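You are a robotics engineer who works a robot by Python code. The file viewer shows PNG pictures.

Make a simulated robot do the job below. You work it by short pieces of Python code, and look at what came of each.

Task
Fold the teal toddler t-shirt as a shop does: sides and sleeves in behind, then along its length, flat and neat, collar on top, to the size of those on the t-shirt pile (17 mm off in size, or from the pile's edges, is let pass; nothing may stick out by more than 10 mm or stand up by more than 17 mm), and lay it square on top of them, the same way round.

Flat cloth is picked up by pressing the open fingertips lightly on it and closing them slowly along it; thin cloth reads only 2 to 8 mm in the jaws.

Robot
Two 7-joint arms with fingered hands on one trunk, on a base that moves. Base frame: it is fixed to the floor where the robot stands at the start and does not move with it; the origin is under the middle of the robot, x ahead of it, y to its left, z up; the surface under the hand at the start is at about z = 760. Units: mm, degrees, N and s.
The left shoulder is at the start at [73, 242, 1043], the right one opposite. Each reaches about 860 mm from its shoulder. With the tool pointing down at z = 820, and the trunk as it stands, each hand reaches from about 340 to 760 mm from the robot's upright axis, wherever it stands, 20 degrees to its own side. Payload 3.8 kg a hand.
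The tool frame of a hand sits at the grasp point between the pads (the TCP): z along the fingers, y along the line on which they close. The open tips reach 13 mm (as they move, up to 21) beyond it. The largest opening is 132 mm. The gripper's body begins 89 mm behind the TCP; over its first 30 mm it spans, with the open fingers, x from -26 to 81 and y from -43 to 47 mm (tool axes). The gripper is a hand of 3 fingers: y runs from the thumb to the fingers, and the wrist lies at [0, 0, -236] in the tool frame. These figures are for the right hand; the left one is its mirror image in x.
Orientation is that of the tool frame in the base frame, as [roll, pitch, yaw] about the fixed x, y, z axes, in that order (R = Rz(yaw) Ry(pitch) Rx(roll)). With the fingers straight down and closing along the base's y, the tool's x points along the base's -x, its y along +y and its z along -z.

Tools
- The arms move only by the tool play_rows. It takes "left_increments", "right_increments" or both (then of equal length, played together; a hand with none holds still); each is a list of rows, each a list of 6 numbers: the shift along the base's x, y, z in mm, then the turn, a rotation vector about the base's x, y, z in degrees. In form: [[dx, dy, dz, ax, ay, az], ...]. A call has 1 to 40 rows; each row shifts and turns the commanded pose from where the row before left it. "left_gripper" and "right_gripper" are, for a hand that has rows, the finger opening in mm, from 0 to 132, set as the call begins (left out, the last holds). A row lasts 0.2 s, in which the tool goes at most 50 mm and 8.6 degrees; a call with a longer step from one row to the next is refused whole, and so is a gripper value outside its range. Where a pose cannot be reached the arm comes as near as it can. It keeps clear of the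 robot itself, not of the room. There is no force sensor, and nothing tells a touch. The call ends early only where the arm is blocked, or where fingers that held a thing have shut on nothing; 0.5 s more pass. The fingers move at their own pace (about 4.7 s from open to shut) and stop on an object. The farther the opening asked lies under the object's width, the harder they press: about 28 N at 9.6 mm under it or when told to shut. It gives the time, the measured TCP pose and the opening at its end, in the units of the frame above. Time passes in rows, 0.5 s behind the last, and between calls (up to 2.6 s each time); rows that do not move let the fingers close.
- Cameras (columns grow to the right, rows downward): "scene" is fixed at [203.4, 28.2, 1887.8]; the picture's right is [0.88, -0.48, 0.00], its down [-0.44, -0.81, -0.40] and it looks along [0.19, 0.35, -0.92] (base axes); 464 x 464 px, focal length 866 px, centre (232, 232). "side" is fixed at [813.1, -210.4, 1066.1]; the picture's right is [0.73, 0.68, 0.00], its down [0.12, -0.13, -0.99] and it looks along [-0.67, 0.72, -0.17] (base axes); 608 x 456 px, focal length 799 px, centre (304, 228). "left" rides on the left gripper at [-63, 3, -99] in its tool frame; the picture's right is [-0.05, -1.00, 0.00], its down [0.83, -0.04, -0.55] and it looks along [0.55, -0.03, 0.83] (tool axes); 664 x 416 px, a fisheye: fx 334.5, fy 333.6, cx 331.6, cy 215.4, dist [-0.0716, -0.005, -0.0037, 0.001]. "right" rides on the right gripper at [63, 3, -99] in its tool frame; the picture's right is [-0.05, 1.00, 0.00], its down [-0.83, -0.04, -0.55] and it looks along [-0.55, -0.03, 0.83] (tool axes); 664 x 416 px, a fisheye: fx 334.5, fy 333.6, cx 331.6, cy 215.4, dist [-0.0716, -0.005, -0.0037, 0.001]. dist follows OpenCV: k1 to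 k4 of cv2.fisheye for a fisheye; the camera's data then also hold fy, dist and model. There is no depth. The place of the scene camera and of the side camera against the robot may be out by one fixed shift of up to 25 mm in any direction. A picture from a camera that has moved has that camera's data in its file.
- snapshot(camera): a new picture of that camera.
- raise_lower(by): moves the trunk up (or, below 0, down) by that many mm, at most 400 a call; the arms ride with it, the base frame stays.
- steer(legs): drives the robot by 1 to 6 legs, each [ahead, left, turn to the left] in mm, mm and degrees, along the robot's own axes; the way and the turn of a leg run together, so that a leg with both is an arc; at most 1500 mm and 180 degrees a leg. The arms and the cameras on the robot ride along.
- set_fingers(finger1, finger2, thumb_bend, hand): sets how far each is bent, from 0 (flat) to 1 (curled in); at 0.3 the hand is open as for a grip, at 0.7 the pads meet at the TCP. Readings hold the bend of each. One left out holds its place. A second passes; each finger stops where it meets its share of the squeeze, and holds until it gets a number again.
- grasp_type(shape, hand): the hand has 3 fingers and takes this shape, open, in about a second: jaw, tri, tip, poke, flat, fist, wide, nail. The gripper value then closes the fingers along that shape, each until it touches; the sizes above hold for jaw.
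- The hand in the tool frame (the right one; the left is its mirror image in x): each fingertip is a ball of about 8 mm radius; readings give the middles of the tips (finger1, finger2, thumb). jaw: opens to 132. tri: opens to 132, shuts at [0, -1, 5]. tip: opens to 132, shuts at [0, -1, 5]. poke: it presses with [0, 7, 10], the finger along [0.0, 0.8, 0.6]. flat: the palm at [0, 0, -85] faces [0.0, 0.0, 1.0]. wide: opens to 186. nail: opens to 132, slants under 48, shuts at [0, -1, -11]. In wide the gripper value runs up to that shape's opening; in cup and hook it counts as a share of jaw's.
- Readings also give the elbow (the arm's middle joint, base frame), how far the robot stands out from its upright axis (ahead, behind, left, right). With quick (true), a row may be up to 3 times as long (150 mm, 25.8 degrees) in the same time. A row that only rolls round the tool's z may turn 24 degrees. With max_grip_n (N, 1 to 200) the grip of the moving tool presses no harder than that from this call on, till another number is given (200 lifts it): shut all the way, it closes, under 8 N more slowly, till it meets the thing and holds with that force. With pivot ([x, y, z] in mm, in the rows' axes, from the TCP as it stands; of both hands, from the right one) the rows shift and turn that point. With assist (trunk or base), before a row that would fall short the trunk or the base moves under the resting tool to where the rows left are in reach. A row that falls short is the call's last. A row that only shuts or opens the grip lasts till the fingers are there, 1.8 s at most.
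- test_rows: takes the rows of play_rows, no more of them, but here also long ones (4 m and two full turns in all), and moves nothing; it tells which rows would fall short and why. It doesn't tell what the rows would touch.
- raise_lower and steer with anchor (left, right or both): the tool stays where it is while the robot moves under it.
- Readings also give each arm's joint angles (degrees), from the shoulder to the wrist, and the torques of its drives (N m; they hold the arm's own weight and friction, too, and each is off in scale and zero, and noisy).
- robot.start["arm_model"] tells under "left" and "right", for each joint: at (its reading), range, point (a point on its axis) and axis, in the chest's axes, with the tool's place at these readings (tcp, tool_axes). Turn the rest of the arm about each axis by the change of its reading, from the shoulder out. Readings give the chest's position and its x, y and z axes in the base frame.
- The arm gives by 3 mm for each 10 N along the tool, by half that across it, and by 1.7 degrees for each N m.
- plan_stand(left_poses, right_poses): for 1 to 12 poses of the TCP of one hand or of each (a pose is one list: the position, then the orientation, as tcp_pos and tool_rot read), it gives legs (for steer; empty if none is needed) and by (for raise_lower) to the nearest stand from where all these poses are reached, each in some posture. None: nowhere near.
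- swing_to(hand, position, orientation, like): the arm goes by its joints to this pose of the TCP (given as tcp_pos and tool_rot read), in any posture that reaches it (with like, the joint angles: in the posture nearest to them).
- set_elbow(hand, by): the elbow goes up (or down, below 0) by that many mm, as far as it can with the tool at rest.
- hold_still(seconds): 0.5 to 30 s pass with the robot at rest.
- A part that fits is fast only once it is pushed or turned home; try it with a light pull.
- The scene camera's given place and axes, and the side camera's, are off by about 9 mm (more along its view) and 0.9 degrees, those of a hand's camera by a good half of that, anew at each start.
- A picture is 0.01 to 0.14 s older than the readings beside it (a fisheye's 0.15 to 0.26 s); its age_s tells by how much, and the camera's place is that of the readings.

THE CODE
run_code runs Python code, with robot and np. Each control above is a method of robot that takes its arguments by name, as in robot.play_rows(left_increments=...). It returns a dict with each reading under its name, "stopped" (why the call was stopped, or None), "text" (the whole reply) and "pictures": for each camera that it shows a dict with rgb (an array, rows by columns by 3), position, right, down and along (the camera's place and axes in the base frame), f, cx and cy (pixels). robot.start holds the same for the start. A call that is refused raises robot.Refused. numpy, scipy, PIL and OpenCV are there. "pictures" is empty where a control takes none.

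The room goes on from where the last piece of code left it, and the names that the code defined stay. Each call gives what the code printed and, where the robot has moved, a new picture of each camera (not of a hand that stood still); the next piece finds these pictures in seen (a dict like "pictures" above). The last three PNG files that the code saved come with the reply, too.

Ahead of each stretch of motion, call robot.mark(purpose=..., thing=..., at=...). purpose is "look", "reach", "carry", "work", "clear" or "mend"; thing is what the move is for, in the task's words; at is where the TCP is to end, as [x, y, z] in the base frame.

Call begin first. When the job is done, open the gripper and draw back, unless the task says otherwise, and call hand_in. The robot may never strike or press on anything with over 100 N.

Request:
begin()

```text
The code runs in /workdir/runs/start0.
clock: 0.0
left_tcp_pos: [405.3, 480.9, 1044.0]
left_tool_rot: [-179.5, 0.1, -179.9]
left_width: 131.9
left_shape: jaw
left_bend: [0.3, 0.3, 0.3]
left_fingertips: [[-11.6, 74.2, 4.7], [11.7, 73.6, 5.2], [-0.4, -75.1, 4.0]]
left_joint angles: [28.8, 108.5, 27.4, 91.9, -70.5, 114.5, -71.3]
left_joint torques: [4.89, 12.87, 5.96, -1.61, -0.08, -0.01, 0.03]
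left_elbow: [143.9, 541.1, 1147.0]
right_tcp_pos: [368.3, 69.9, 958.8]
right_tool_rot: [179.7, 0.2, 179.7]
right_width: 131.9
right_shape: jaw
right_bend: [0.3, 0.3, 0.3]
right_fingertips: [[12.1, 74.4, 4.1], [-12.4, 74.0, 5.0], [-0.4, -75.2, 4.4]]
right_joint angles: [131.2, 32.6, -67.7, 104.1, 106.8, -95.9, 12.7]
right_joint torques: [14.89, 4.87, 6.51, -1.56, 0.05, 0.01, 0.0]
right_elbow: [402.8, -225.0, 1155.1]
trunk travel left (down, up): [-357.0, 125.0]
robot x, y, heading: [3.4, -0.8, -0.1]
stands out: [490.0, 280.0, 610.0, 310.0]
chest position: [45.3, -0.1, 1055.3]
chest axes: [[0.8787, 0.0, -0.4774], [0.0, 1.0, 0.0], [0.4774, 0.0, 0.8787]]
at 0 s; pictures: scene, right, left, side
```

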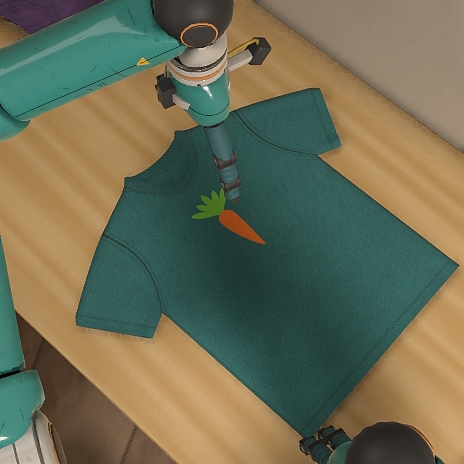

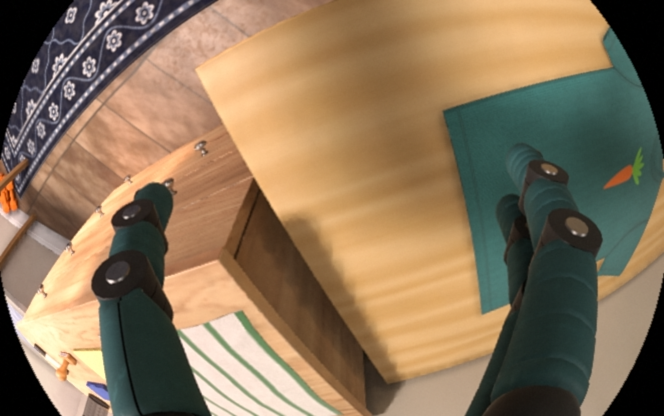

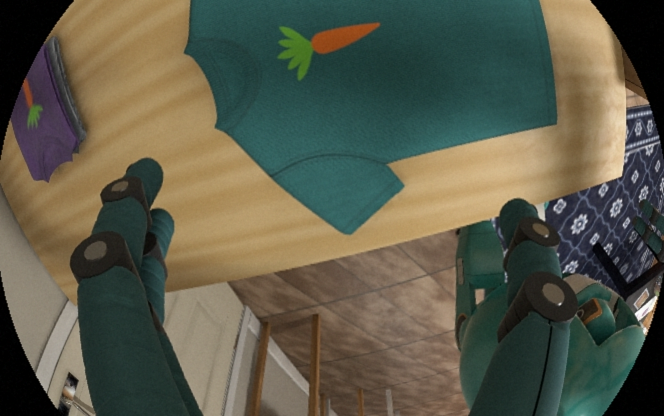

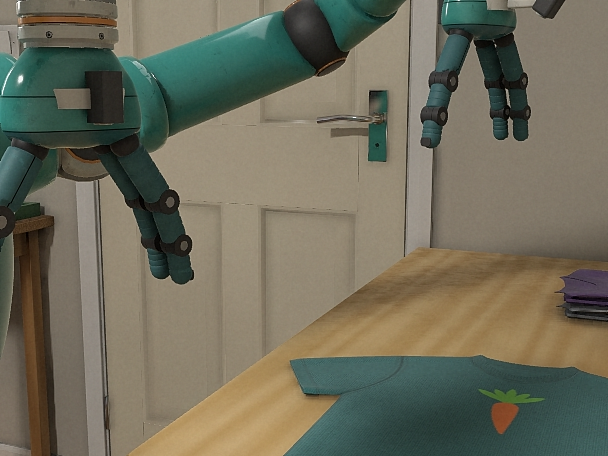

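```python
import numpy as np, cv2, json
from PIL import Image
print(robot.start.keys())
for k,v in robot.start['pictures'].items():
    print(k,{a:(b if a!='rgb' else b.shape) for a,b in v.items()})
print(robot.start['arm_model'])
print(robot.start['text'])
import os; print(os.listdir('.'))
```

```text
dict_keys(['stopped', 'text', 'clock', 'left_tcp_pos', 'left_tool_rot', 'left_width', 'left_shape', 'left_bend', 'left_fingertips', 'left_joint angles', 'left_joint torques', 'left_elbow', 'right_tcp_pos', 'right_tool_rot', 'right_width', 'right_shape', 'right_bend', 'right_fingertips', 'right_joint angles', 'right_joint torques', 'right_elbow', 'trunk travel left (down, up)', 'robot x, y, heading', 'stands out', 'chest position', 'chest axes', 'pictures', 'arm_model'])
scene {'position': array([ 203.4,   28.2, 1887.8]), 'right': array([ 0.8797, -0.4755,  0.    ]), 'down': array([-0.4363, -0.8071, -0.3978]), 'along': array([ 0.1892,  0.3499, -0.9175]), 'f': 865.8, 'cx': 232.0, 'cy': 232.0, 'age_s': 0.024, 'rgb': (464, 464, 3)}
right {'position': array([ 306.4,   72.7, 1058.4]), 'right': array([0.0579, 0.9984, 0.0057]), 'down': array([ 0.829 , -0.0512,  0.5568]), 'along': array([ 0.5563, -0.0274, -0.8306]), 'f': 334.5, 'cx': 331.6, 'cy': 215.4, 'fy': 333.6, 'dist': array([-0.0716, -0.005 , -0.0037,  0.001 ]), 'model': 'fisheye', 'age_s': 0.228, 'rgb': (416, 664, 3)}
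left {'position': array([ 466.7,  484.9, 1143. ]), 'right': array([ 0.0521, -0.9986,  0.0077]), 'down': array([-0.8315, -0.0391,  0.5541]), 'along': array([-0.553 , -0.0353, -0.8324]), 'f': 334.5, 'cx': 331.6, 'cy': 215.4, 'fy': 333.6, 'dist': array([-0.0716, -0.005 , -0.0037,  0.001 ]), 'model': 'fisheye', 'age_s': 0.221, 'rgb': (416, 664, 3)}
side {'position': array([ 813.1, -210.4, 1066.1]), 'right': array([0.7348, 0.6783, 0.    ]), 'down': array([ 0.1154, -0.1251, -0.9854]), 'along': array([-0.6684,  0.724 , -0.1702]), 'f': 799.2, 'cx': 304.0, 'cy': 228.0, 'age_s': 0.054, 'rgb': (456, 608, 3)}
{'left': {'at': [28.76, 108.5, 27.44, 91.93, -70.52, 114.52, -71.3], 'range': [[-66.0, 170.0], [-23.0, 147.0], [-147.0, 147.0], [2.0, 144.0], [-164.0, 164.0], [-115.0, 115.0], [-172.0, 172.0]], 'point': [[20.0, 173.9, 0.0], [29.8, 242.2, 2.4], [28.8, 334.0, 32.8], [42.7, 540.6, 127.2], [95.9, 541.1, 211.5], [208.5, 482.9, 369.3], [234.9, 482.4, 321.0]], 'axis': [[0.0, -0.9553, -0.2955], [0.8767, -0.1422, 0.4596], [0.011, -0.9492, -0.3146], [0.8309, 0.1837, -0.5253], [-0.5564, 0.2874, -0.7796], [0.2843, 0.9475, 0.1463], [-0.4794, 0.0083, 0.8776]], 'slides': [False, False, False, False, False, False, False], 'tcp': [321.9, 480.9, 161.9], 'tool_axes': [[-0.8776, -0.001, -0.4794], [0.0031, 1.0, -0.0078], [0.4794, -0.0083, -0.8776]]}, 'right': {'at': [131.21, 32.63, -67.74, 104.08, 106.77, -95.9, 12.68], 'range': [[-66.0, 170.0], [-23.0, 147.0], [-147.0, 147.0], [2.0, 144.0], [-164.0, 164.0], [-115.0, 115.0], [-172.0, 172.0]], 'point': [[20.0, -173.9, 0.0], [35.3, -232.9, 32.3], [105.5, -239.4, 98.6], [267.3, -225.3, 258.1], [264.9, -127.6, 278.2], [216.6, 68.9, 276.6], [243.0, 69.1, 228.3]], 'axis': [[0.0, -0.9553, 0.2955], [0.6588, -0.2223, -0.7187], [0.7252, -0.0667, 0.6853], [-0.6855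, -0.1627, 0.7096], [-0.2387, 0.9711, -0.008], [0.8563, 0.2143, 0.4698], [0.4801, 0.0049, -0.8772]], 'slides': [False, False, False, False, False, False, False], 'tcp': [330.0, 70.0, 69.3], 'tool_axes': [[-0.8772, 0.0052, -0.48], [0.0022, 1.0, 0.0068], [0.4801, 0.0049, -0.8772]]}}
clock: 0.0
left_tcp_pos: [405.3, 480.9, 1044.0]
left_tool_rot: [-179.5, 0.1, -179.9]
left_width: 131.9
left_shape: jaw
left_bend: [0.3, 0.3, 0.3]
left_fingertips: [[-11.6, 74.2, 4.7], [11.7, 73.6, 5.2], [-0.4, -75.1, 4.0]]
left_joint angles: [28.8, 108.5, 27.4, 91.9, -70.5, 114.5, -71.3]
left_joint torques: [4.89, 12.87, 5.96, -1.61, -0.08, -0.01, 0.03]
left_elbow: [143.9, 541.1, 1147.0]
right_tcp_pos: [368.3, 69.9, 958.8]
right_tool_rot: [179.7, 0.2, 179.7]
right_width: 131.9
right_shape: jaw
right_bend: [0.3, 0.3, 0.3]
right_fingertips: [[12.1, 74.4, 4.1], [-12.4, 74.0, 5.0], [-0.4, -75.2, 4.4]]
right_joint angles: [131.2, 32.6, -67.7, 104.1, 106.8, -95.9, 12.7]
right_joint torques: [14.89, 4.87, 6.51, -1.56, 0.05, 0.01, 0.0]
right_elbow: [402.8, -225.0, 1155.1]
trunk travel left (down, up): [-357.0, 125.0]
robot x, y, heading: [3.4, -0.8, -0.1]
stands out: [490.0, 280.0, 610.0, 310.0]
chest position: [45.3, -0.1, 1055.3]
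chest axes: [[0.8787, 0.0, -0.4774], [0.0, 1.0, 0.0], [0.4774, 0.0, 0.8787]]
['now.json', '.link', '.new', '.mark', '.shown', 'printed.txt', 'pics']
at 0 s; pictures: none, as the robot has not moved
```

```python
from scipy.spatial.transform import Rotation as Rot
def proj(c,P):
    P=np.asarray(P,float); d=P-c['position']
    x=d@c['right']; y=d@c['down']; z=d@c['along']
    if c.get('model')=='fisheye':
        r=np.hypot(x,y)+1e-9; th=np.arctan2(r,z); k=c['dist']
        td=th*(1+k[0]*th**2+k[1]*th**4+k[2]*th**6+k[3]*th**8)
        u=c['cx']+c['f']*td*x/r; v=c['cy']+c['fy']*td*y/r
        u=np.where(th>1.45,-1e4,u)
    else:
        u=c['cx']+c['f']*x/z; v=c['cy']+c['f']*y/z
        u=np.where(z<=0,-1e4,u)
    return np.stack([u,v],-1)
def ray(c,uv):
    u,v=uv
    if c.get('model')=='fisheye':
        a=(u-c['cx'])/c['f']; b=(v-c['cy'])/c['fy']; td=np.hypot(a,b)+1e-12; k=c['dist']; th=td
        for _ in range(30):
            g=th*(1+k[0]*th**2+k[1]*th**4+k[2]*th**6+k[3]*th**8)-td
            dg=1+3*k[0]*th**2+5*k[1]*th**4+7*k[2]*th**6+9*k[3]*th**8
            th-=g/dg
        d=np.sin(th)*(a/td*c['right']+b/td*c['down'])+np.cos(th)*c['along']
    else:
        d=(u-c['cx'])/c['f']*c['right']+(v-c['cy'])/c['f']*c['down']+c['along']
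    return d/np.linalg.norm(d)
def hit(c,uv,z=760):
    d=ray(c,uv); return c['position']+d*(z-c['position'][2])/d[2]
def tri(obs):
    A=np.zeros((3,3));b=np.zeros(3)
    for c,uv in obs:
        d=ray(c,uv);M=np.eye(3)-np.outer(d,d);A+=M;b+=M@c['position']
    p=np.linalg.solve(A,b)
    return p,[float(np.linalg.norm(proj(c,p)-np.array(uv))) for c,uv in obs]
def top(c,z=760,xr=(150,850),yr=(-100,1000),s=1.0,grid=50):
    # picture: up = +x, left = +y
    H=int((xr[1]-xr[0])*s);W=int((yr[1]-yr[0])*s)
    X=xr[1]-np.arange(H)/s; Y=yr[1]-np.arange(W)/s
    P=np.stack(np.broadcast_arrays(X[:,None],Y[None,:],np.full((1,1),z)),-1)
    uv=proj(c,P).astype(np.float32)
    im=cv2.remap(np.ascontiguousarray(c['rgb']),uv[...,0],uv[...,1],cv2.INTER_CUBIC)
    if grid:
        ov=im.copy()
        for x in range(int(np.ceil(xr[0]/grid)*grid),int(xr[1]),grid):
            r=int(round((xr[1]-x)*s)); cv2.line(ov,(0,r),(W,r),(255,255,255),1)
        for y in range(int(np.ceil(yr[0]/grid)*grid),int(yr[1]),grid):
            r=int(round((yr[1]-y)*s)); cv2.line(ov,(r,0),(r,H),(255,255,255),1)
        im=cv2.addWeighted(im,0.75,ov,0.25,0)
        for x in range(int(np.ceil(xr[0]/grid)*grid),int(xr[1]),grid):
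            r=int(round((xr[1]-x)*s)); cv2.putText(im,str(x),(2,r+4),0,0.38,(255,255,0),1)
        for y in range(int(np.ceil(yr[0]/grid)*grid),int(yr[1]),grid):
            r=int(round((yr[1]-y)*s)); cv2.putText(im,str(y),(r-12,10),0,0.38,(255,255,0),1)
    return im
def save(im,n): Image.fromarray(im).save(n)
def crop(c,box,k=4):
    x0,y0,x1,y1=box
    return cv2.resize(c['rgb'][y0:y1,x0:x1],None,fx=k,fy=k,interpolation=cv2.INTER_CUBIC)
P0=robot.start['pictures']
save(top(P0['scene']),'a.png'); save(top(P0['left']),'b.png'); save(top(P0['right']),'c.png')
```

```text
at 0 s; pictures: a.png, b.png, c.png
```

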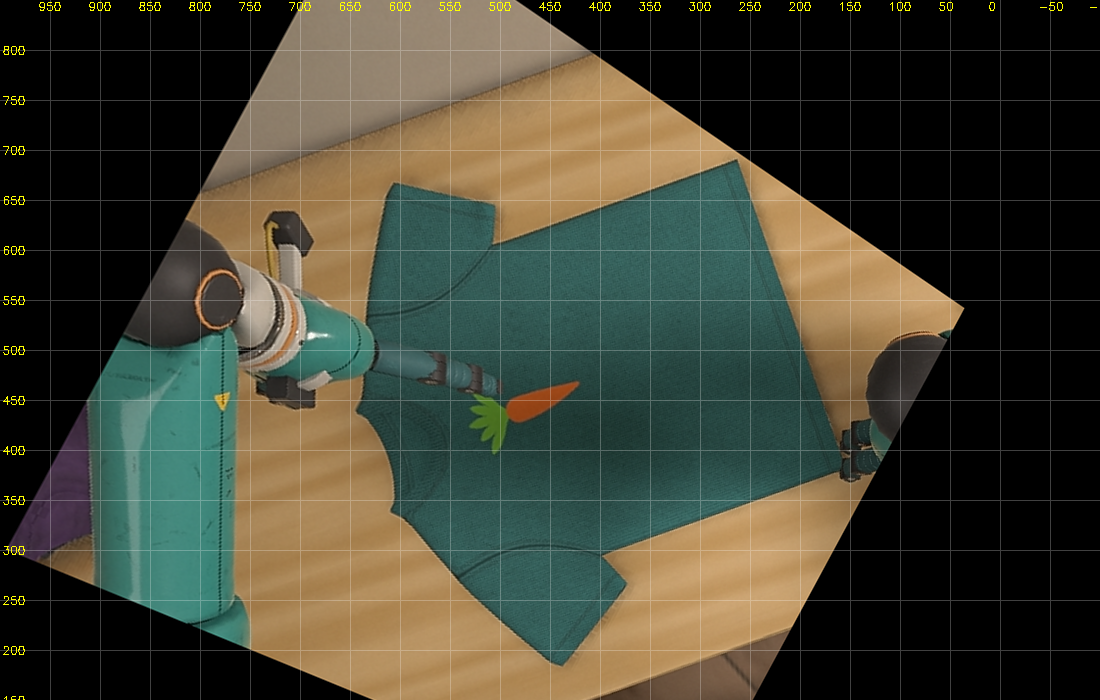

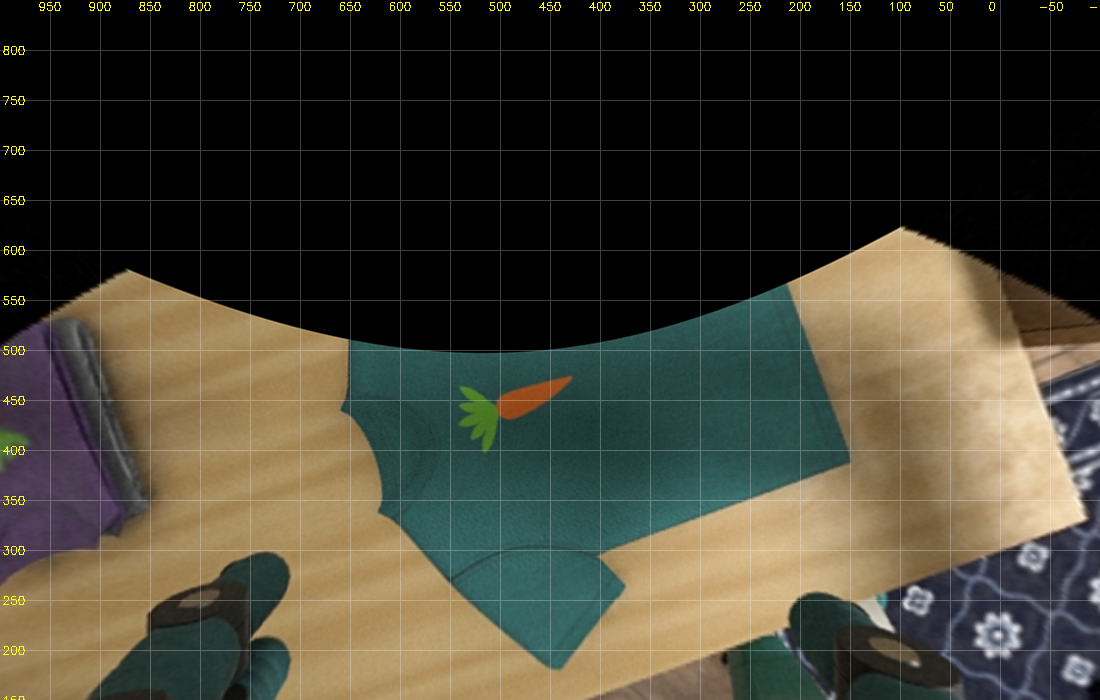

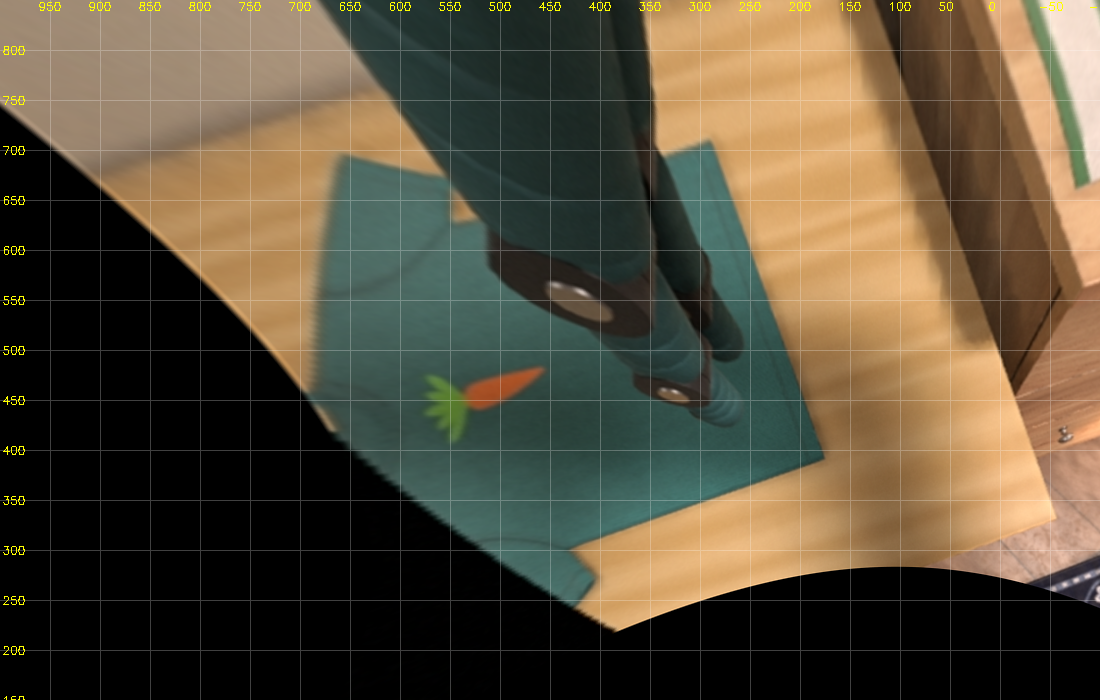

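```python
save(crop(P0['left'],(0,10,300,210),4),'a.png')
save(crop(P0['side'],(480,240,608,350),8),'b.png')
save(cv2.resize(P0['scene']['rgb'],None,fx=2.5,fy=2.5,interpolation=cv2.INTER_CUBIC),'c.png')
```

```text
at 0 s; pictures: a.png, b.png, c.png
```

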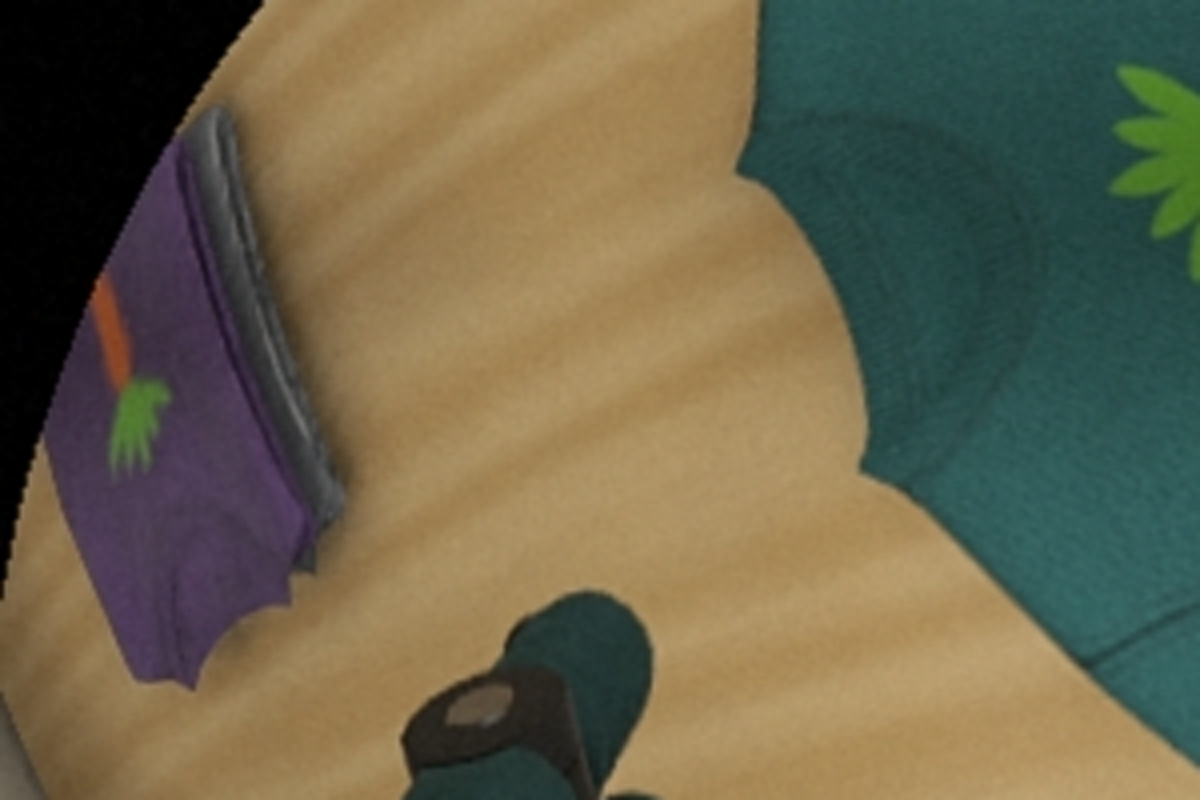

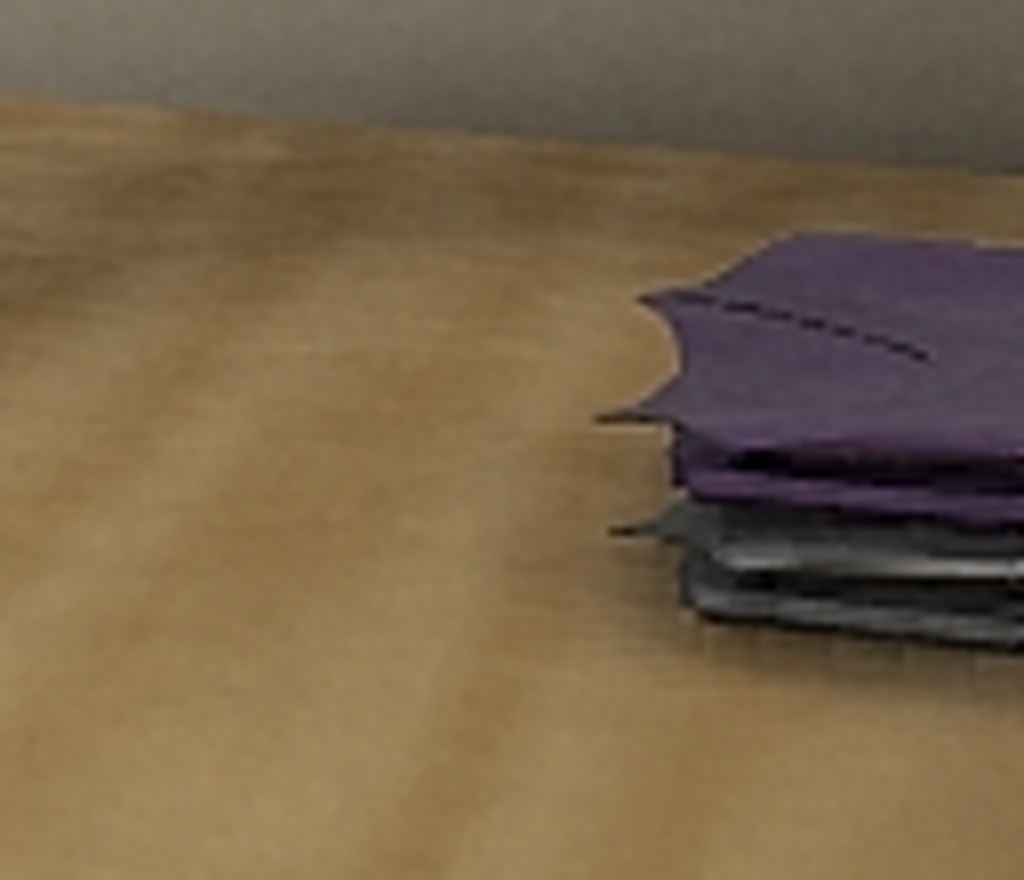

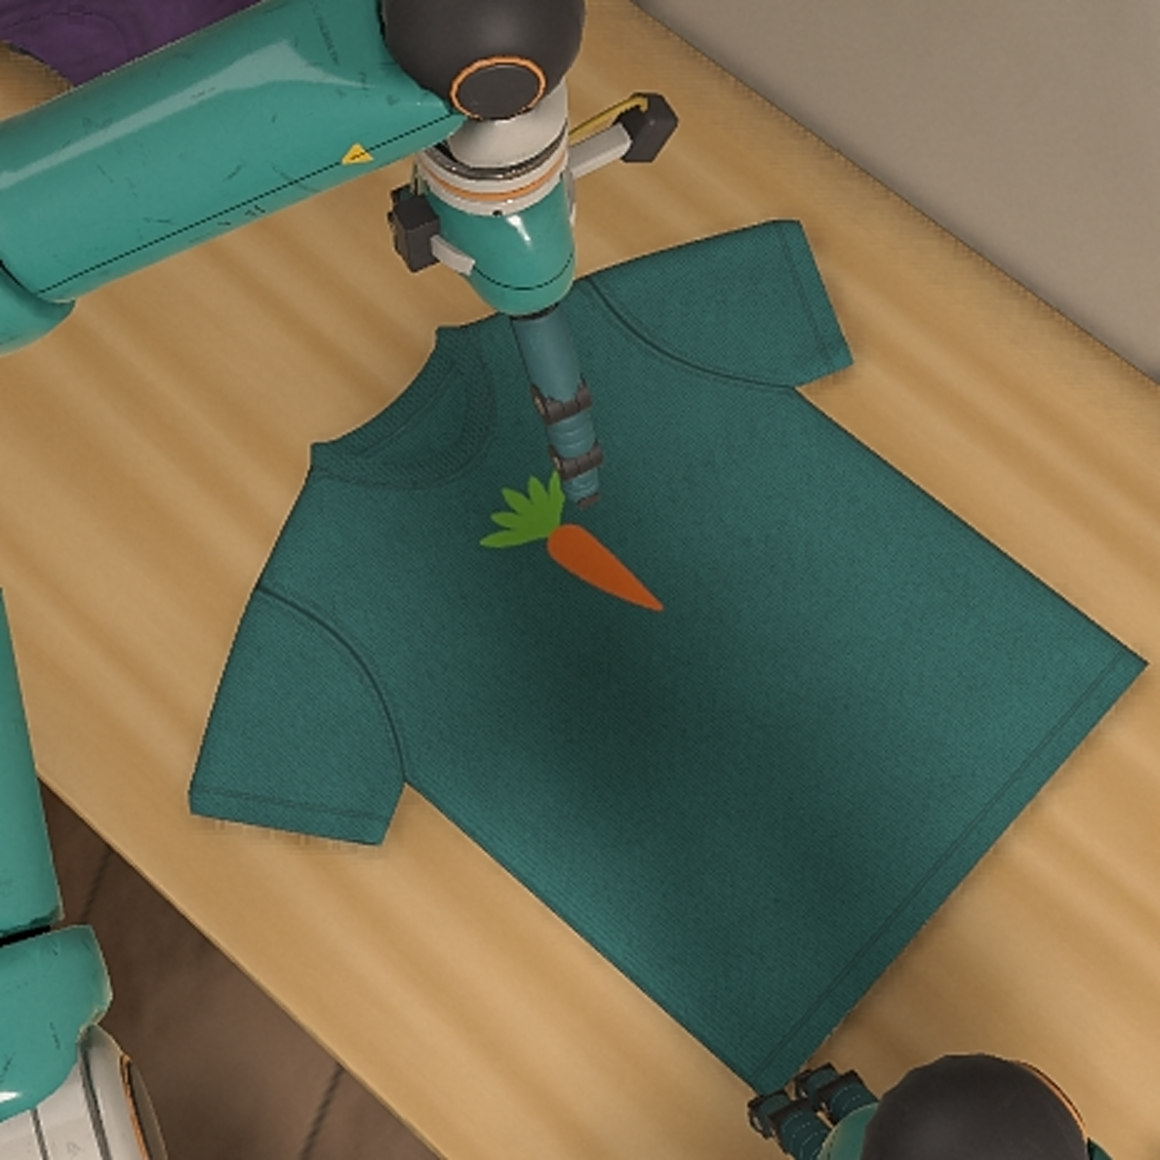

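```python
def zoom(c,box,k=3,step=20):
    x0,y0,x1,y1=box
    im=crop(c,box,k).copy()
    for x in range((x0//step+1)*step,x1,step):
        X=int((x-x0+0.5)*k); cv2.line(im,(X,0),(X,6),(255,255,0),1); cv2.putText(im,str(x),(X-10,16),0,0.35,(255,255,0),1)
    for y in range((y0//step+1)*step,y1,step):
        Y=int((y-y0+0.5)*k); cv2.line(im,(0,Y),(6,Y),(255,255,0),1); cv2.putText(im,str(y),(8,Y+4),0,0.35,(255,255,0),1)
    return im
save(zoom(P0['left'],(170,0,650,260),3),'a.png')
save(zoom(P0['right'],(400,0,664,400),3),'b.png')
save(zoom(P0['side'],(270,230,608,456),4),'c.png')
```

```text
at 0 s; pictures: a.png, b.png, c.png
```

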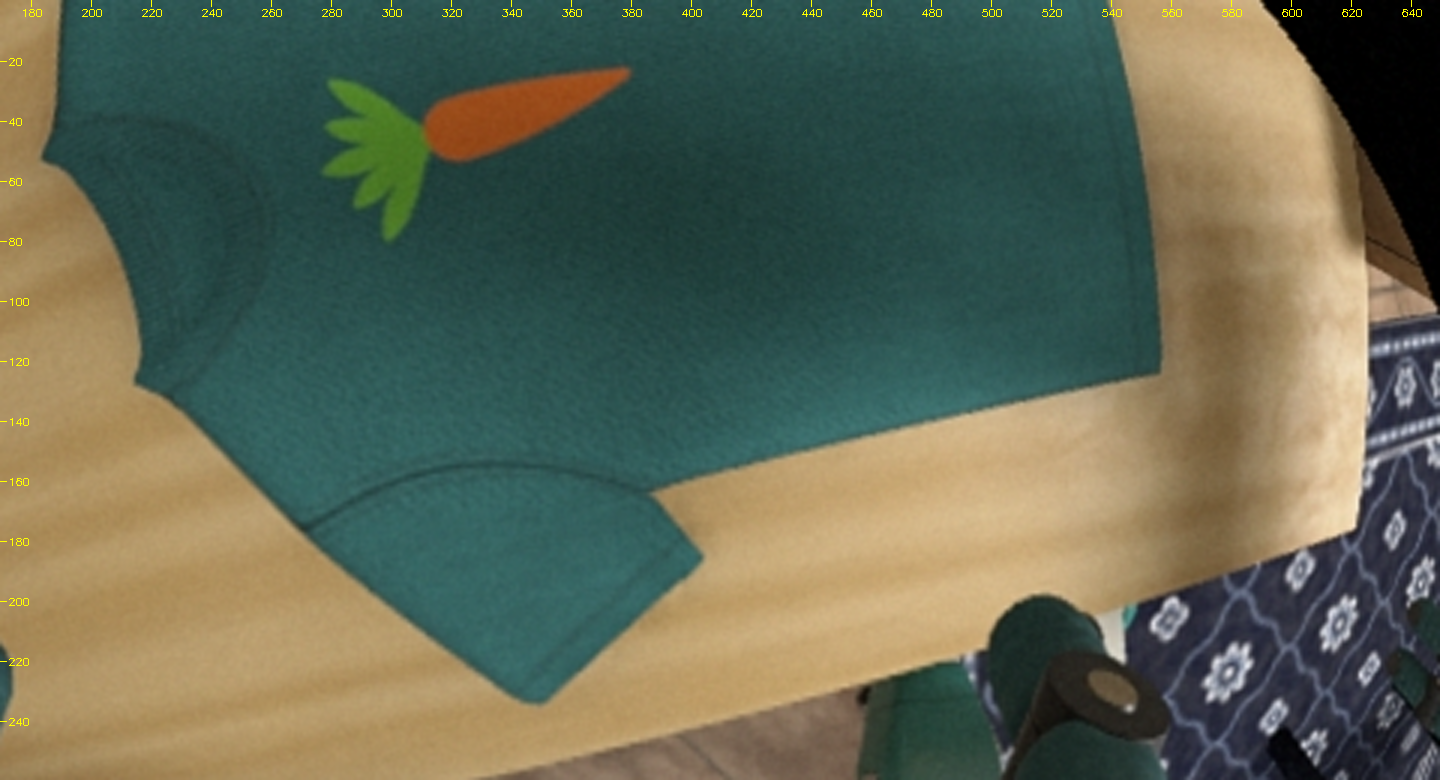

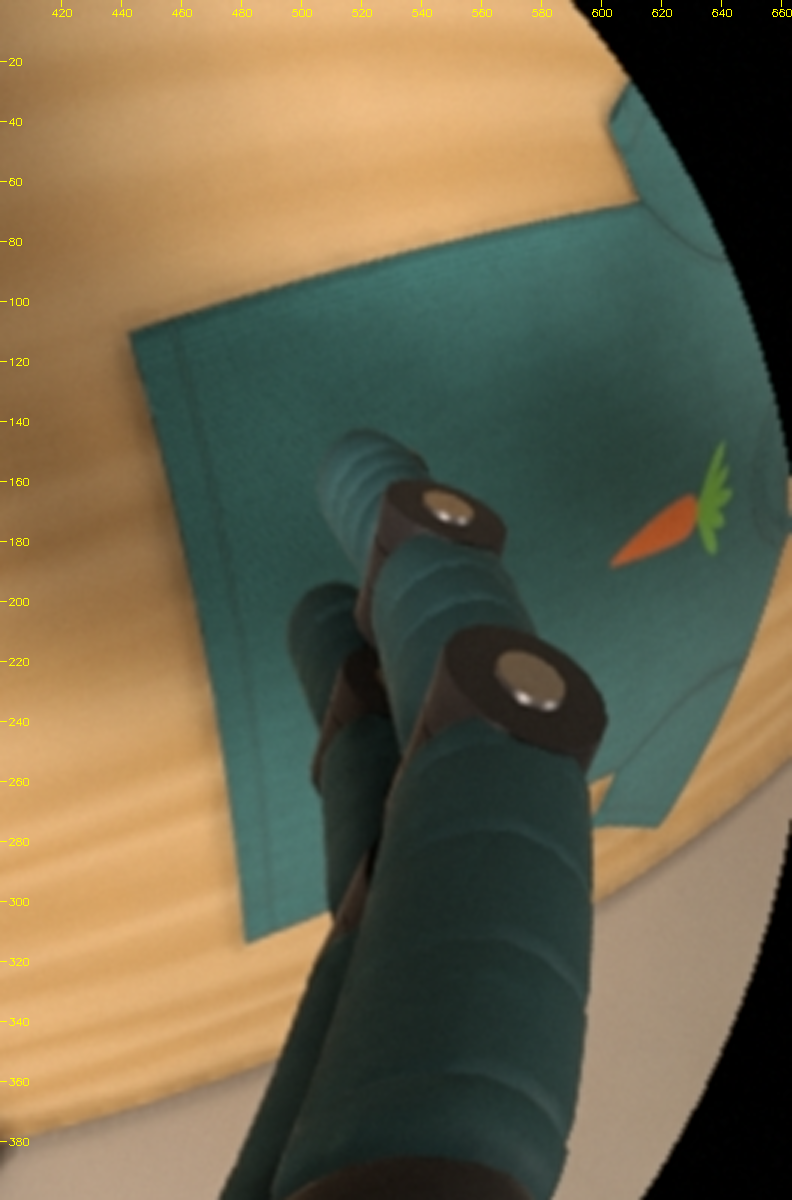

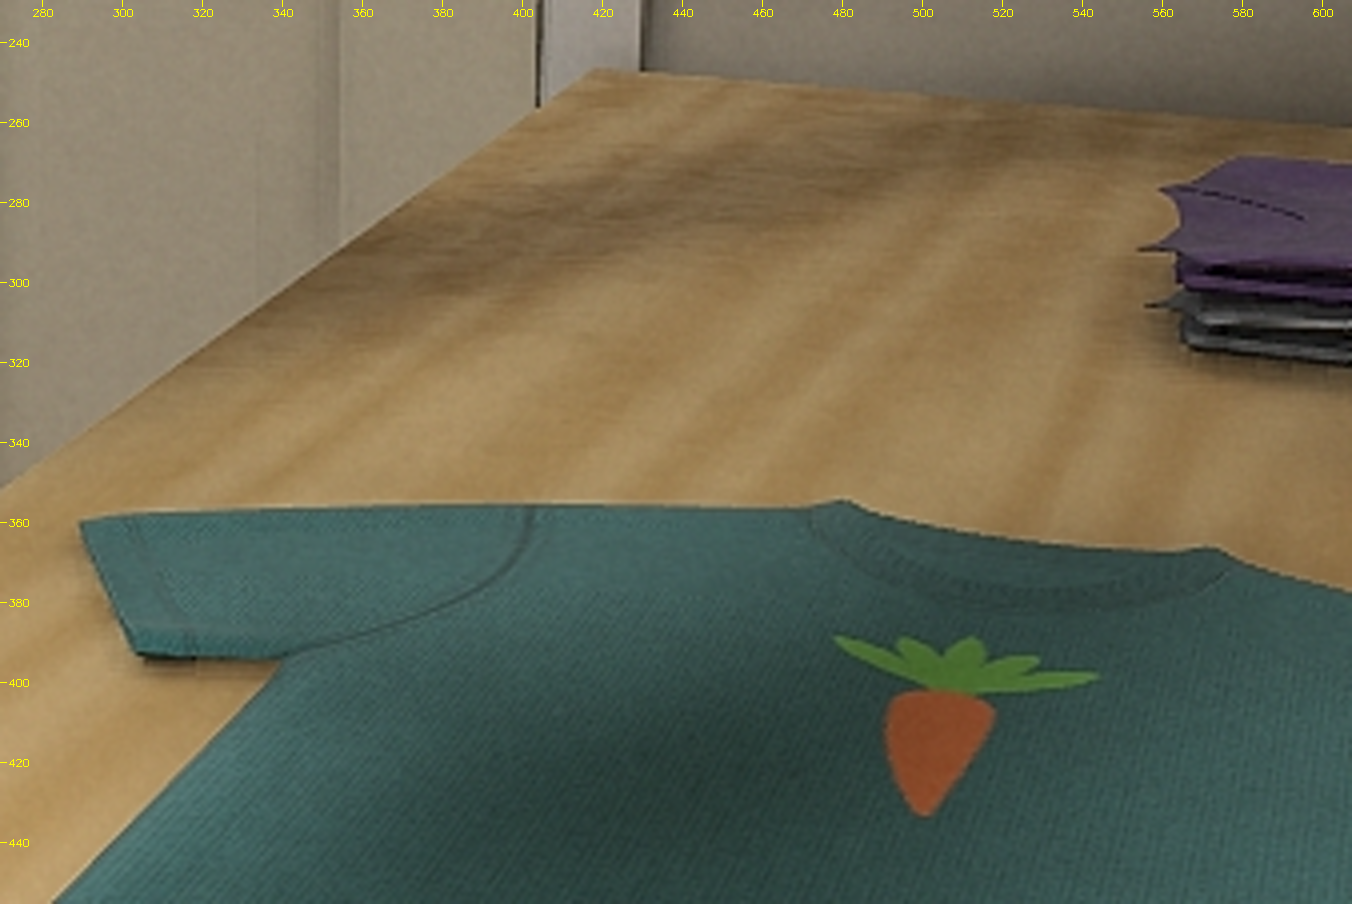

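```python
from scipy.optimize import least_squares
def Rof(rpy): return Rot.from_euler('xyz',rpy,degrees=True).as_matrix()
def tips(r,h): return np.array(r[h+'_tcp_pos'])+np.array(r[h+'_fingertips'])@Rof(r[h+'_tool_rot']).T
def un(p,o,k): return ((p[0]+.5)/k-.5+o[0],(p[1]+.5)/k-.5+o[1])
S=lambda *p:un(p,(0,0),2.5); L=lambda *p:un(p,(170,0),3); Rr=lambda *p:un(p,(400,0),3); D=lambda *p:un(p,(270,230),4)
obs0={
'hemN':{'left':L(1161,373),'right':Rr(129,332)},
'hemF':{'scene':S(1147,662),'right':Rr(246,943)},
'pitF':{'scene':S(795,387),'right':Rr(614,771)},
'slFlo':{'scene':S(853,361)},
'slFup':{'scene':S(797,220),'right':Rr(661,828)},
'colF':{'scene':S(440,327),'left':L(41,159),'side':D(1215,547)},
'colN':{'scene':S(312,444),'left':L(134,383),'side':D(845,499)},
'slNup':{'scene':S(190,811),'left':L(541,705),'side':D(79,521)},
'slNlo':{'scene':S(380,845),'left':L(704,558),'right':Rr(608,122),'side':D(138,655)},
'pitN':{'scene':S(406,780),'left':L(651,491),'right':Rr(640,202),'side':D(281,659)},
'carrot':{'scene':S(662,609),'left':L(631,71),'right':Rr(610,566),'side':D(924,816)},
'leafN':{'scene':S(480,544),'left':L(388,241),'right':Rr(723,441),'side':D(834,637)},
'leafF':{'left':L(328,80),'right':Rr(714,554),'side':D(1099,677)},
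'seamN':{'scene':S(258,588),'left':L(303,529),'side':D(531,505)},
'tabNR':{'left':L(1357,528),'right':(196,68)},
}
ims=[]
for n in ['left','right','side','scene']:
    c=P0[n]; im=cv2.resize(c['rgb'],None,fx=2,fy=2,interpolation=cv2.INTER_CUBIC)
    for h in ['left','right']:
        for p in tips(robot.start,h):
            uv=proj(c,p)
            if uv[0]>-100:
                rr=8*c['f']/np.linalg.norm(p-c['position'])
                cv2.circle(im,(int(uv[0]*2+.5),int(uv[1]*2+.5)),int(rr*2),(255,0,0),1)
    ims.append(im)
save(ims[0],'a.png');save(ims[1],'b.png');save(np.hstack([ims[2],ims[3][:912]]),'c.png')
for k,o in obs0.items():
    if len(o)>1: 
        p,e=tri([(P0[n],uv) for n,uv in o.items()]); print(k,p.round(1),np.round(e,1))
```

```text
hemN [389.3 167.9 780.2] [2.3 3.9]
hemF [675.5 264.1 787.9] [4.9 4.4]
pitF [593.5 495.2 791.9] [1.3 1.2]
slFup [649.6 588.3 798.2] [1.1 0.9]
colF [441.  657.1 749.1] [4.5 5.7 1.1]
colN [338.4 620.6 749.5] [3.8 4.7 0.7]
slNup [183.2 441.5 754.7] [0.9 3.9 4.1]
slNlo [269.9 378.  763.9] [ 4.9  2.8 12.  11.8]
pitN [298.7 404.3 762.5] [ 4.6  1.8 11.7 11.5]
carrot [472.5 427.8 762.6] [ 5.9  0.7  9.9 11.6]
leafN [399.2 512.9 763.5] [ 5.8  2.5  9.1 10.8]
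leafF [464.7 541.  762.9] [ 1.   7.3 12.9]
seamN [271.  549.4 750.8] [3.  4.3 2. ]
tabNR [335.3 -46.6 785.4] [2.8 7. ]
at 0 s; pictures: a.png, b.png
```

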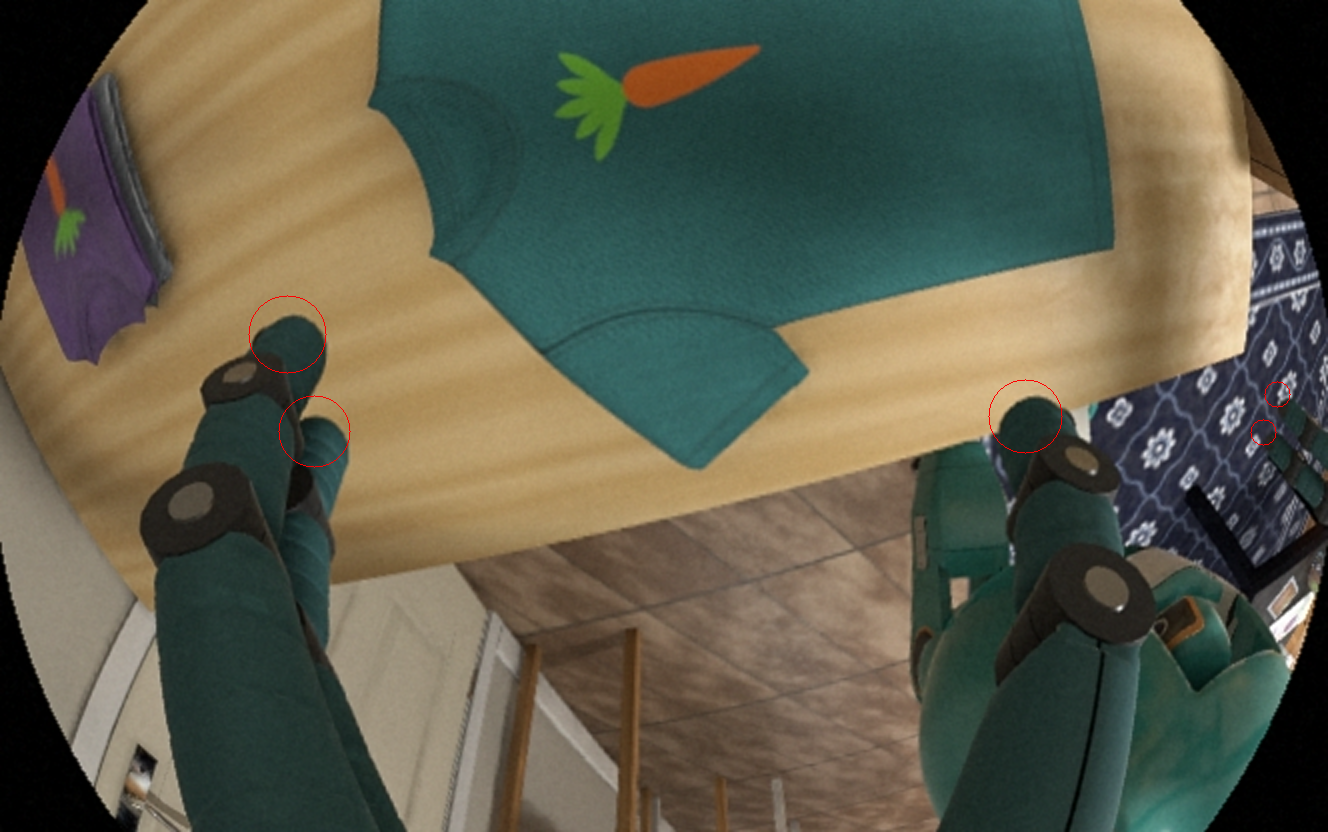

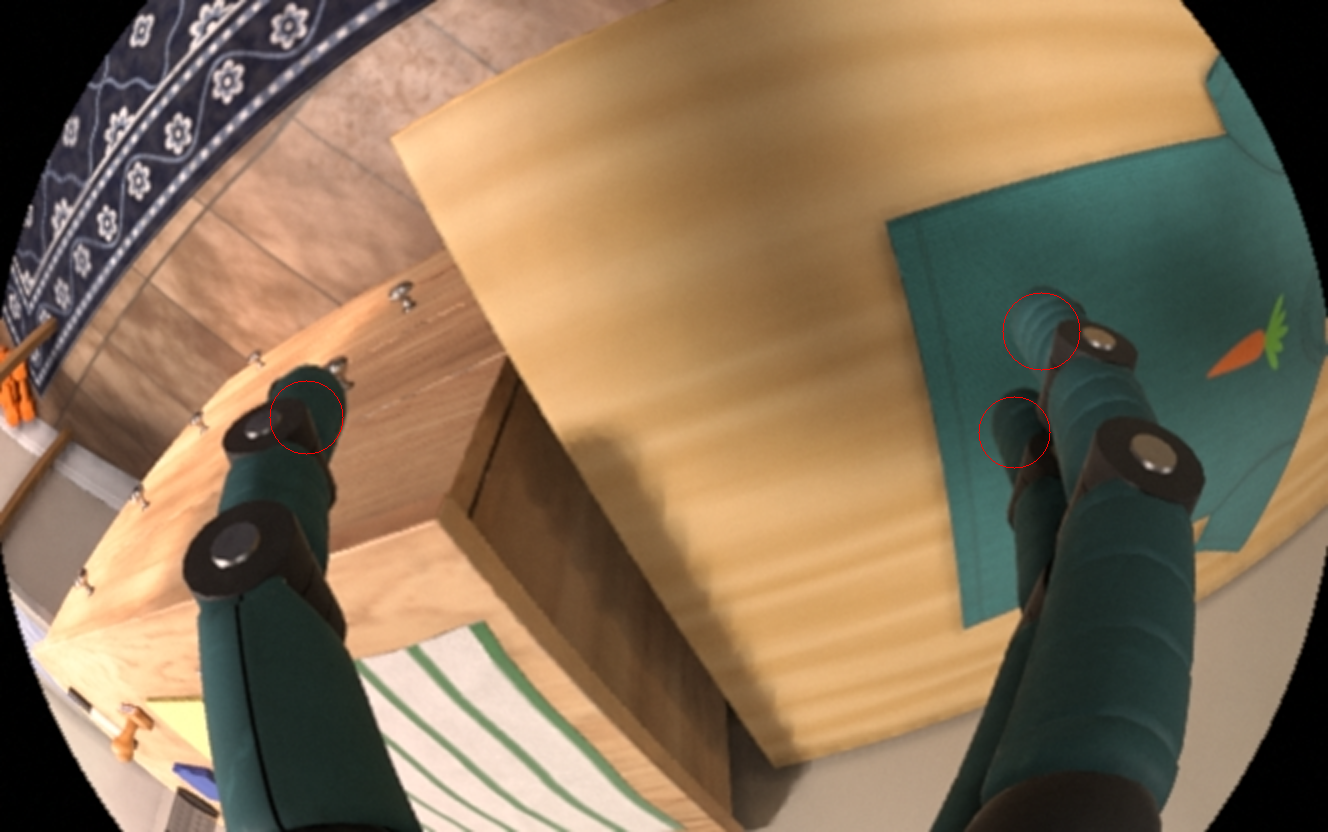

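View /workdir/runs/start0/c.png

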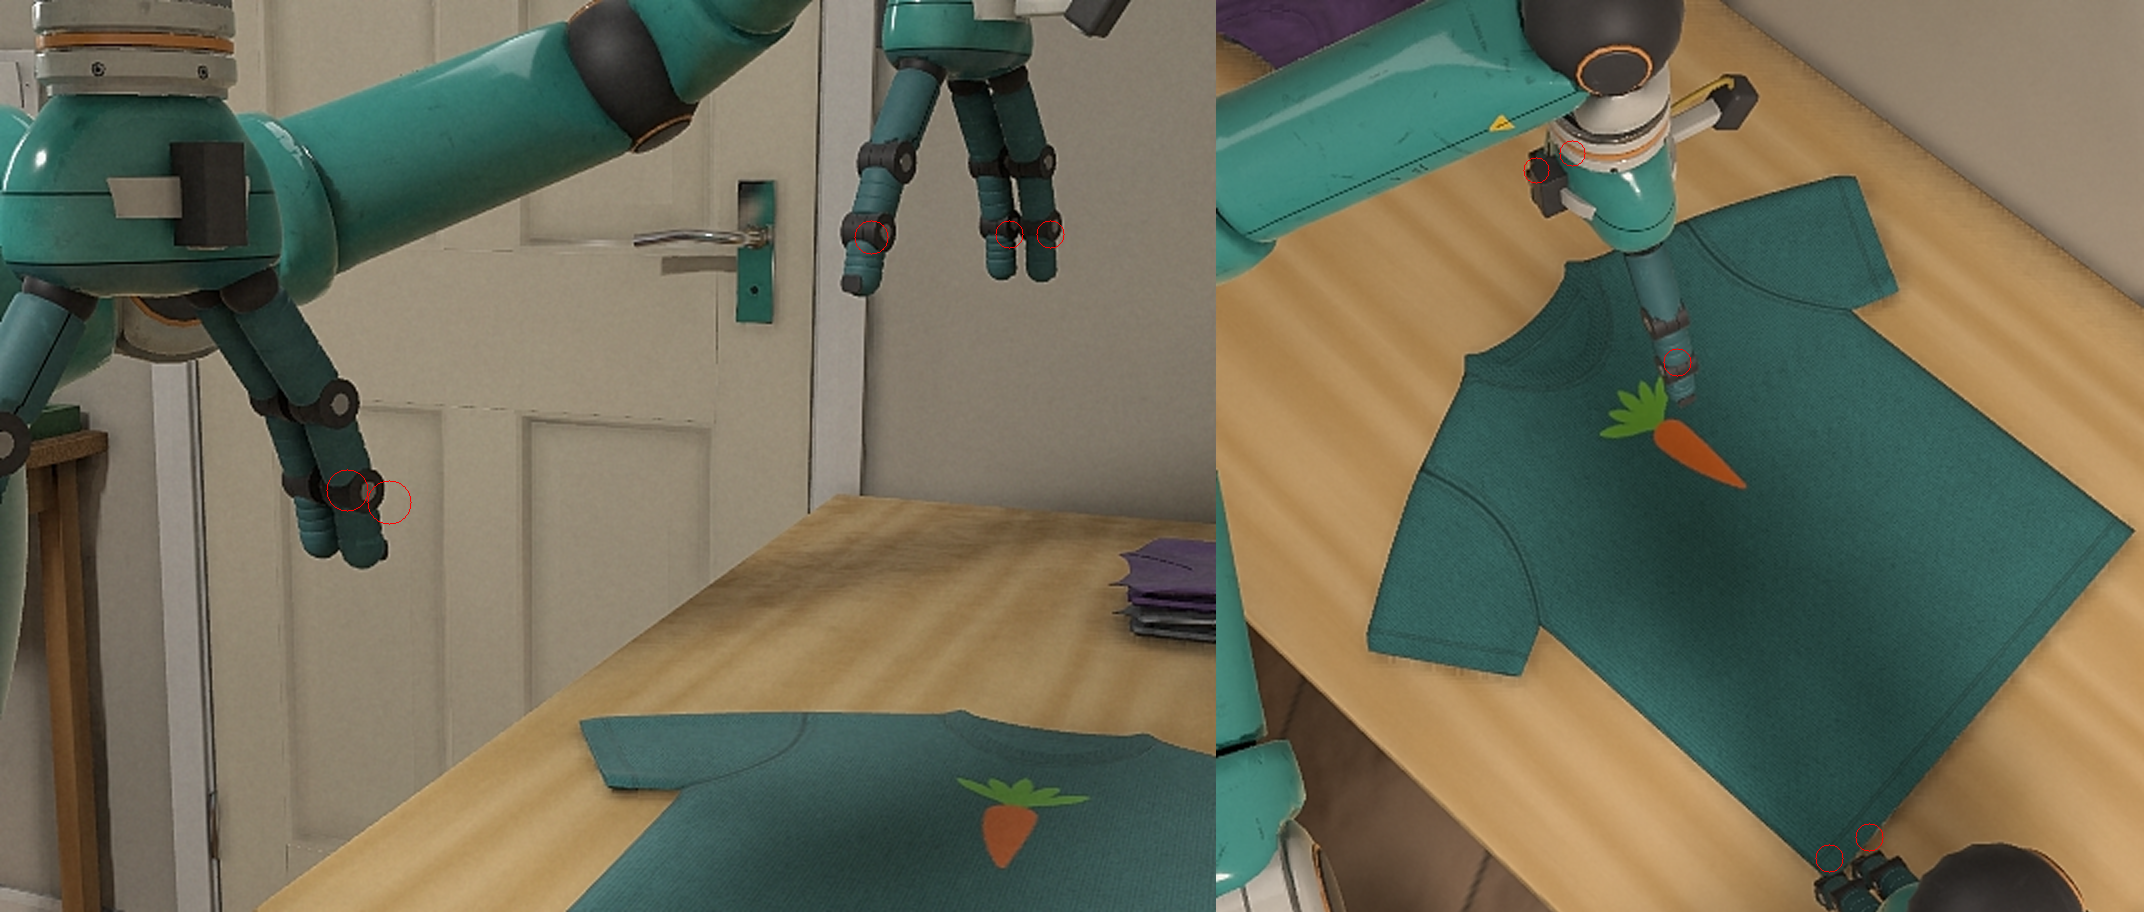

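```python
T2=lambda *p:un(p,(0,0),2)
tl=tips(robot.start,'left'); tr=tips(robot.start,'right')
known0=[('side',tl[2],T2(861,277),'left'),('side',tl[1],T2(1001,263),'left'),('side',tl[0],T2(1042,265),'left'),
 ('side',tr[0],T2(318,537),'right'),('side',tr[1],T2(361,546),'right'),('scene',tl[2],T2(468,390),'left'),
 ('left',tl[0],T2(289,352),None),('left',tl[1],T2(315,451),None),('left',tl[2],T2(1036,432),None),
 ('right',tr[2],T2(307,401),None),('right',tr[0],T2(1048,325),None),('right',tr[1],T2(1022,424),None)]
for n,p,uv,_ in known0: print(n,proj(P0[n],p).round(1),np.round(uv,1))
def adj(c,x):
    # x: shift (cam axes) and rotvec deg (cam axes)
    A=np.stack([c['right'],c['down'],c['along']],1)
    U,_,Vt=np.linalg.svd(A);A=U@Vt
    B=A@Rot.from_rotvec(np.radians(x[3:6])).as_matrix()
    d=dict(c); d['position']=c['position']+A@x[:3]; d['right'],d['down'],d['along']=B.T
    return d
names=['scene','side','left','right']; keys=list(obs0)
def unpack(x):
    cams={n:adj(P0[n],x[6*i:6*i+6]) for i,n in enumerate(names)}
    off={'left':x[24:27],'right':x[27:30]}
    for h in off: cams[h]['position']=cams[h]['position']+off[h]
    z=x[30]; pts={k:np.array([x[31+2*i],x[32+2*i],z-(3 if k.startswith('tab') else 0)]) for i,k in enumerate(keys)}
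    return cams,off,z,pts
def res(x):
    cams,off,z,pts=unpack(x); r=[]
    for k,o in obs0.items():
        for n,uv in o.items(): r+=list((proj(cams[n],pts[k])-uv)/0.7)
    for n,p,uv,h in known0:
        r+=list((proj(cams[n],p+off[h or n])-uv)/1.5)
    for i,n in enumerate(names):
        r+=list(x[6*i:6*i+3]/(14 if i<2 else 4))+list(x[6*i+3:6*i+6]/(0.7 if i<2 else 0.5))
    r+=list(x[24:30]/2.5); r.append((z-762)/10)
    return np.array(r)
x0=np.zeros(31+2*len(keys));x0[30]=762
for i,k in enumerate(keys):
    n,uv=list(obs0[k].items())[0]; x0[31+2*i:33+2*i]=hit(P0[n],uv)[:2]
sol=least_squares(res,x0); cams0,off0,z0,pts0=unpack(sol.x)
print(sol.cost,z0,off0); print(sol.x[:24].reshape(4,6).round(2))
cov=np.linalg.inv(sol.jac.T@sol.jac); print('sd z',cov[30,30]**.5)
for k in keys: print(k,pts0[k].round(1),[np.round(proj(cams0[n],pts0[k])-uv,1).tolist() for n,uv in obs0[k].items()])
CAL={n:sol.x[6*i:6*i+6].copy() for i,n in enumerate(names)}
```

```text
side [435.3 118.5] [430.2 138.2]
side [504.5 117. ] [500.2 131.2]
side [525.2 116.9] [520.8 132.2]
side [173.6 245. ] [158.8 268.2]
side [194.7 250.8] [180.2 272.8]
scene [230.7 180.8] [233.8 194.8]
left [143.7 166.8] [144.2 175.8]
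left [156.8 215.5] [157.2 225.2]
left [512.4 208.2] [517.8 215.8]
right [153.1 208.7] [153.2 200.2]
right [520.3 165.5] [523.8 162.2]
right [506.8 216.1] [510.8 211.8]
19.713410144692375 767.6816224970796 {'left': array([ 1.3054702 ,  1.14889483, -1.17273087]), 'right': array([-1.30512782, -1.65138963,  0.16858272])}
[[ -1.78  -7.8   -2.98   0.43   0.02  -0.47]
 [  5.61 -15.65   5.38   0.03   0.15  -0.04]
 [  0.46  -3.97   2.37  -0.19  -0.8    0.11]
 [  0.67   2.03   1.36  -0.2   -0.55  -0.75]]
sd z 2.543941424548205
hemN [390.4 167.9 767.7] [[-0.0, 0.1], [0.0, 0.1]]
hemF [698.7 280.1 767.7] [[-0.2, 0.2], [0.2, 0.5]]
pitF [612.5 523.8 767.7] [[-0.3, 0.3], [0.4, 0.7]]
slFlo [652.6 523.1 767.7] [[0.0, -0.0]]
slFup [673.6 624.9 767.7] [[0.1, -0.3], [-0.8, -0.8]]
colF [444.8 659.2 767.7] [[-0.5, 0.1], [0.3, -0.3], [0.2, -0.4]]
colN [344.6 623.7 767.7] [[0.2, -0.4], [0.3, 0.3], [0.1, -0.2]]
slNup [190.7 450.3 767.7] [[0.4, 0.3], [-0.8, 0.2], [-0.2, 0.6]]
slNlo [273.  385.5 767.7] [[-0.1, 0.0], [-0.4, -0.5], [0.0, 0.5], [-0.7, -0.0]]
pitN [301.8 411.3 767.7] [[0.3, 0.4], [0.4, 0.4], [0.3, 0.1], [0.5, -0.8]]
carrot [474.8 435.2 767.7] [[0.3, 0.1], [-0.5, -0.5], [-0.1, -0.5], [-0.3, 0.3]]
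leafN [401.8 520.  767.7] [[-0.1, -0.1], [-0.0, 0.1], [-0.1, -0.2], [0.1, 0.4]]
leafF [466.  543.2 767.7] [[0.2, 0.3], [0.0, -0.3], [0.5, -0.1]]
seamN [278.3 554.8 767.7] [[0.0, -0.4], [0.3, 0.1], [-0.0, -0.2]]
tabNR [334.  -59.1 764.7] [[-0.3, -0.3], [-0.1, -0.1]]
at 0 s; pictures: none, as the robot has not moved
```

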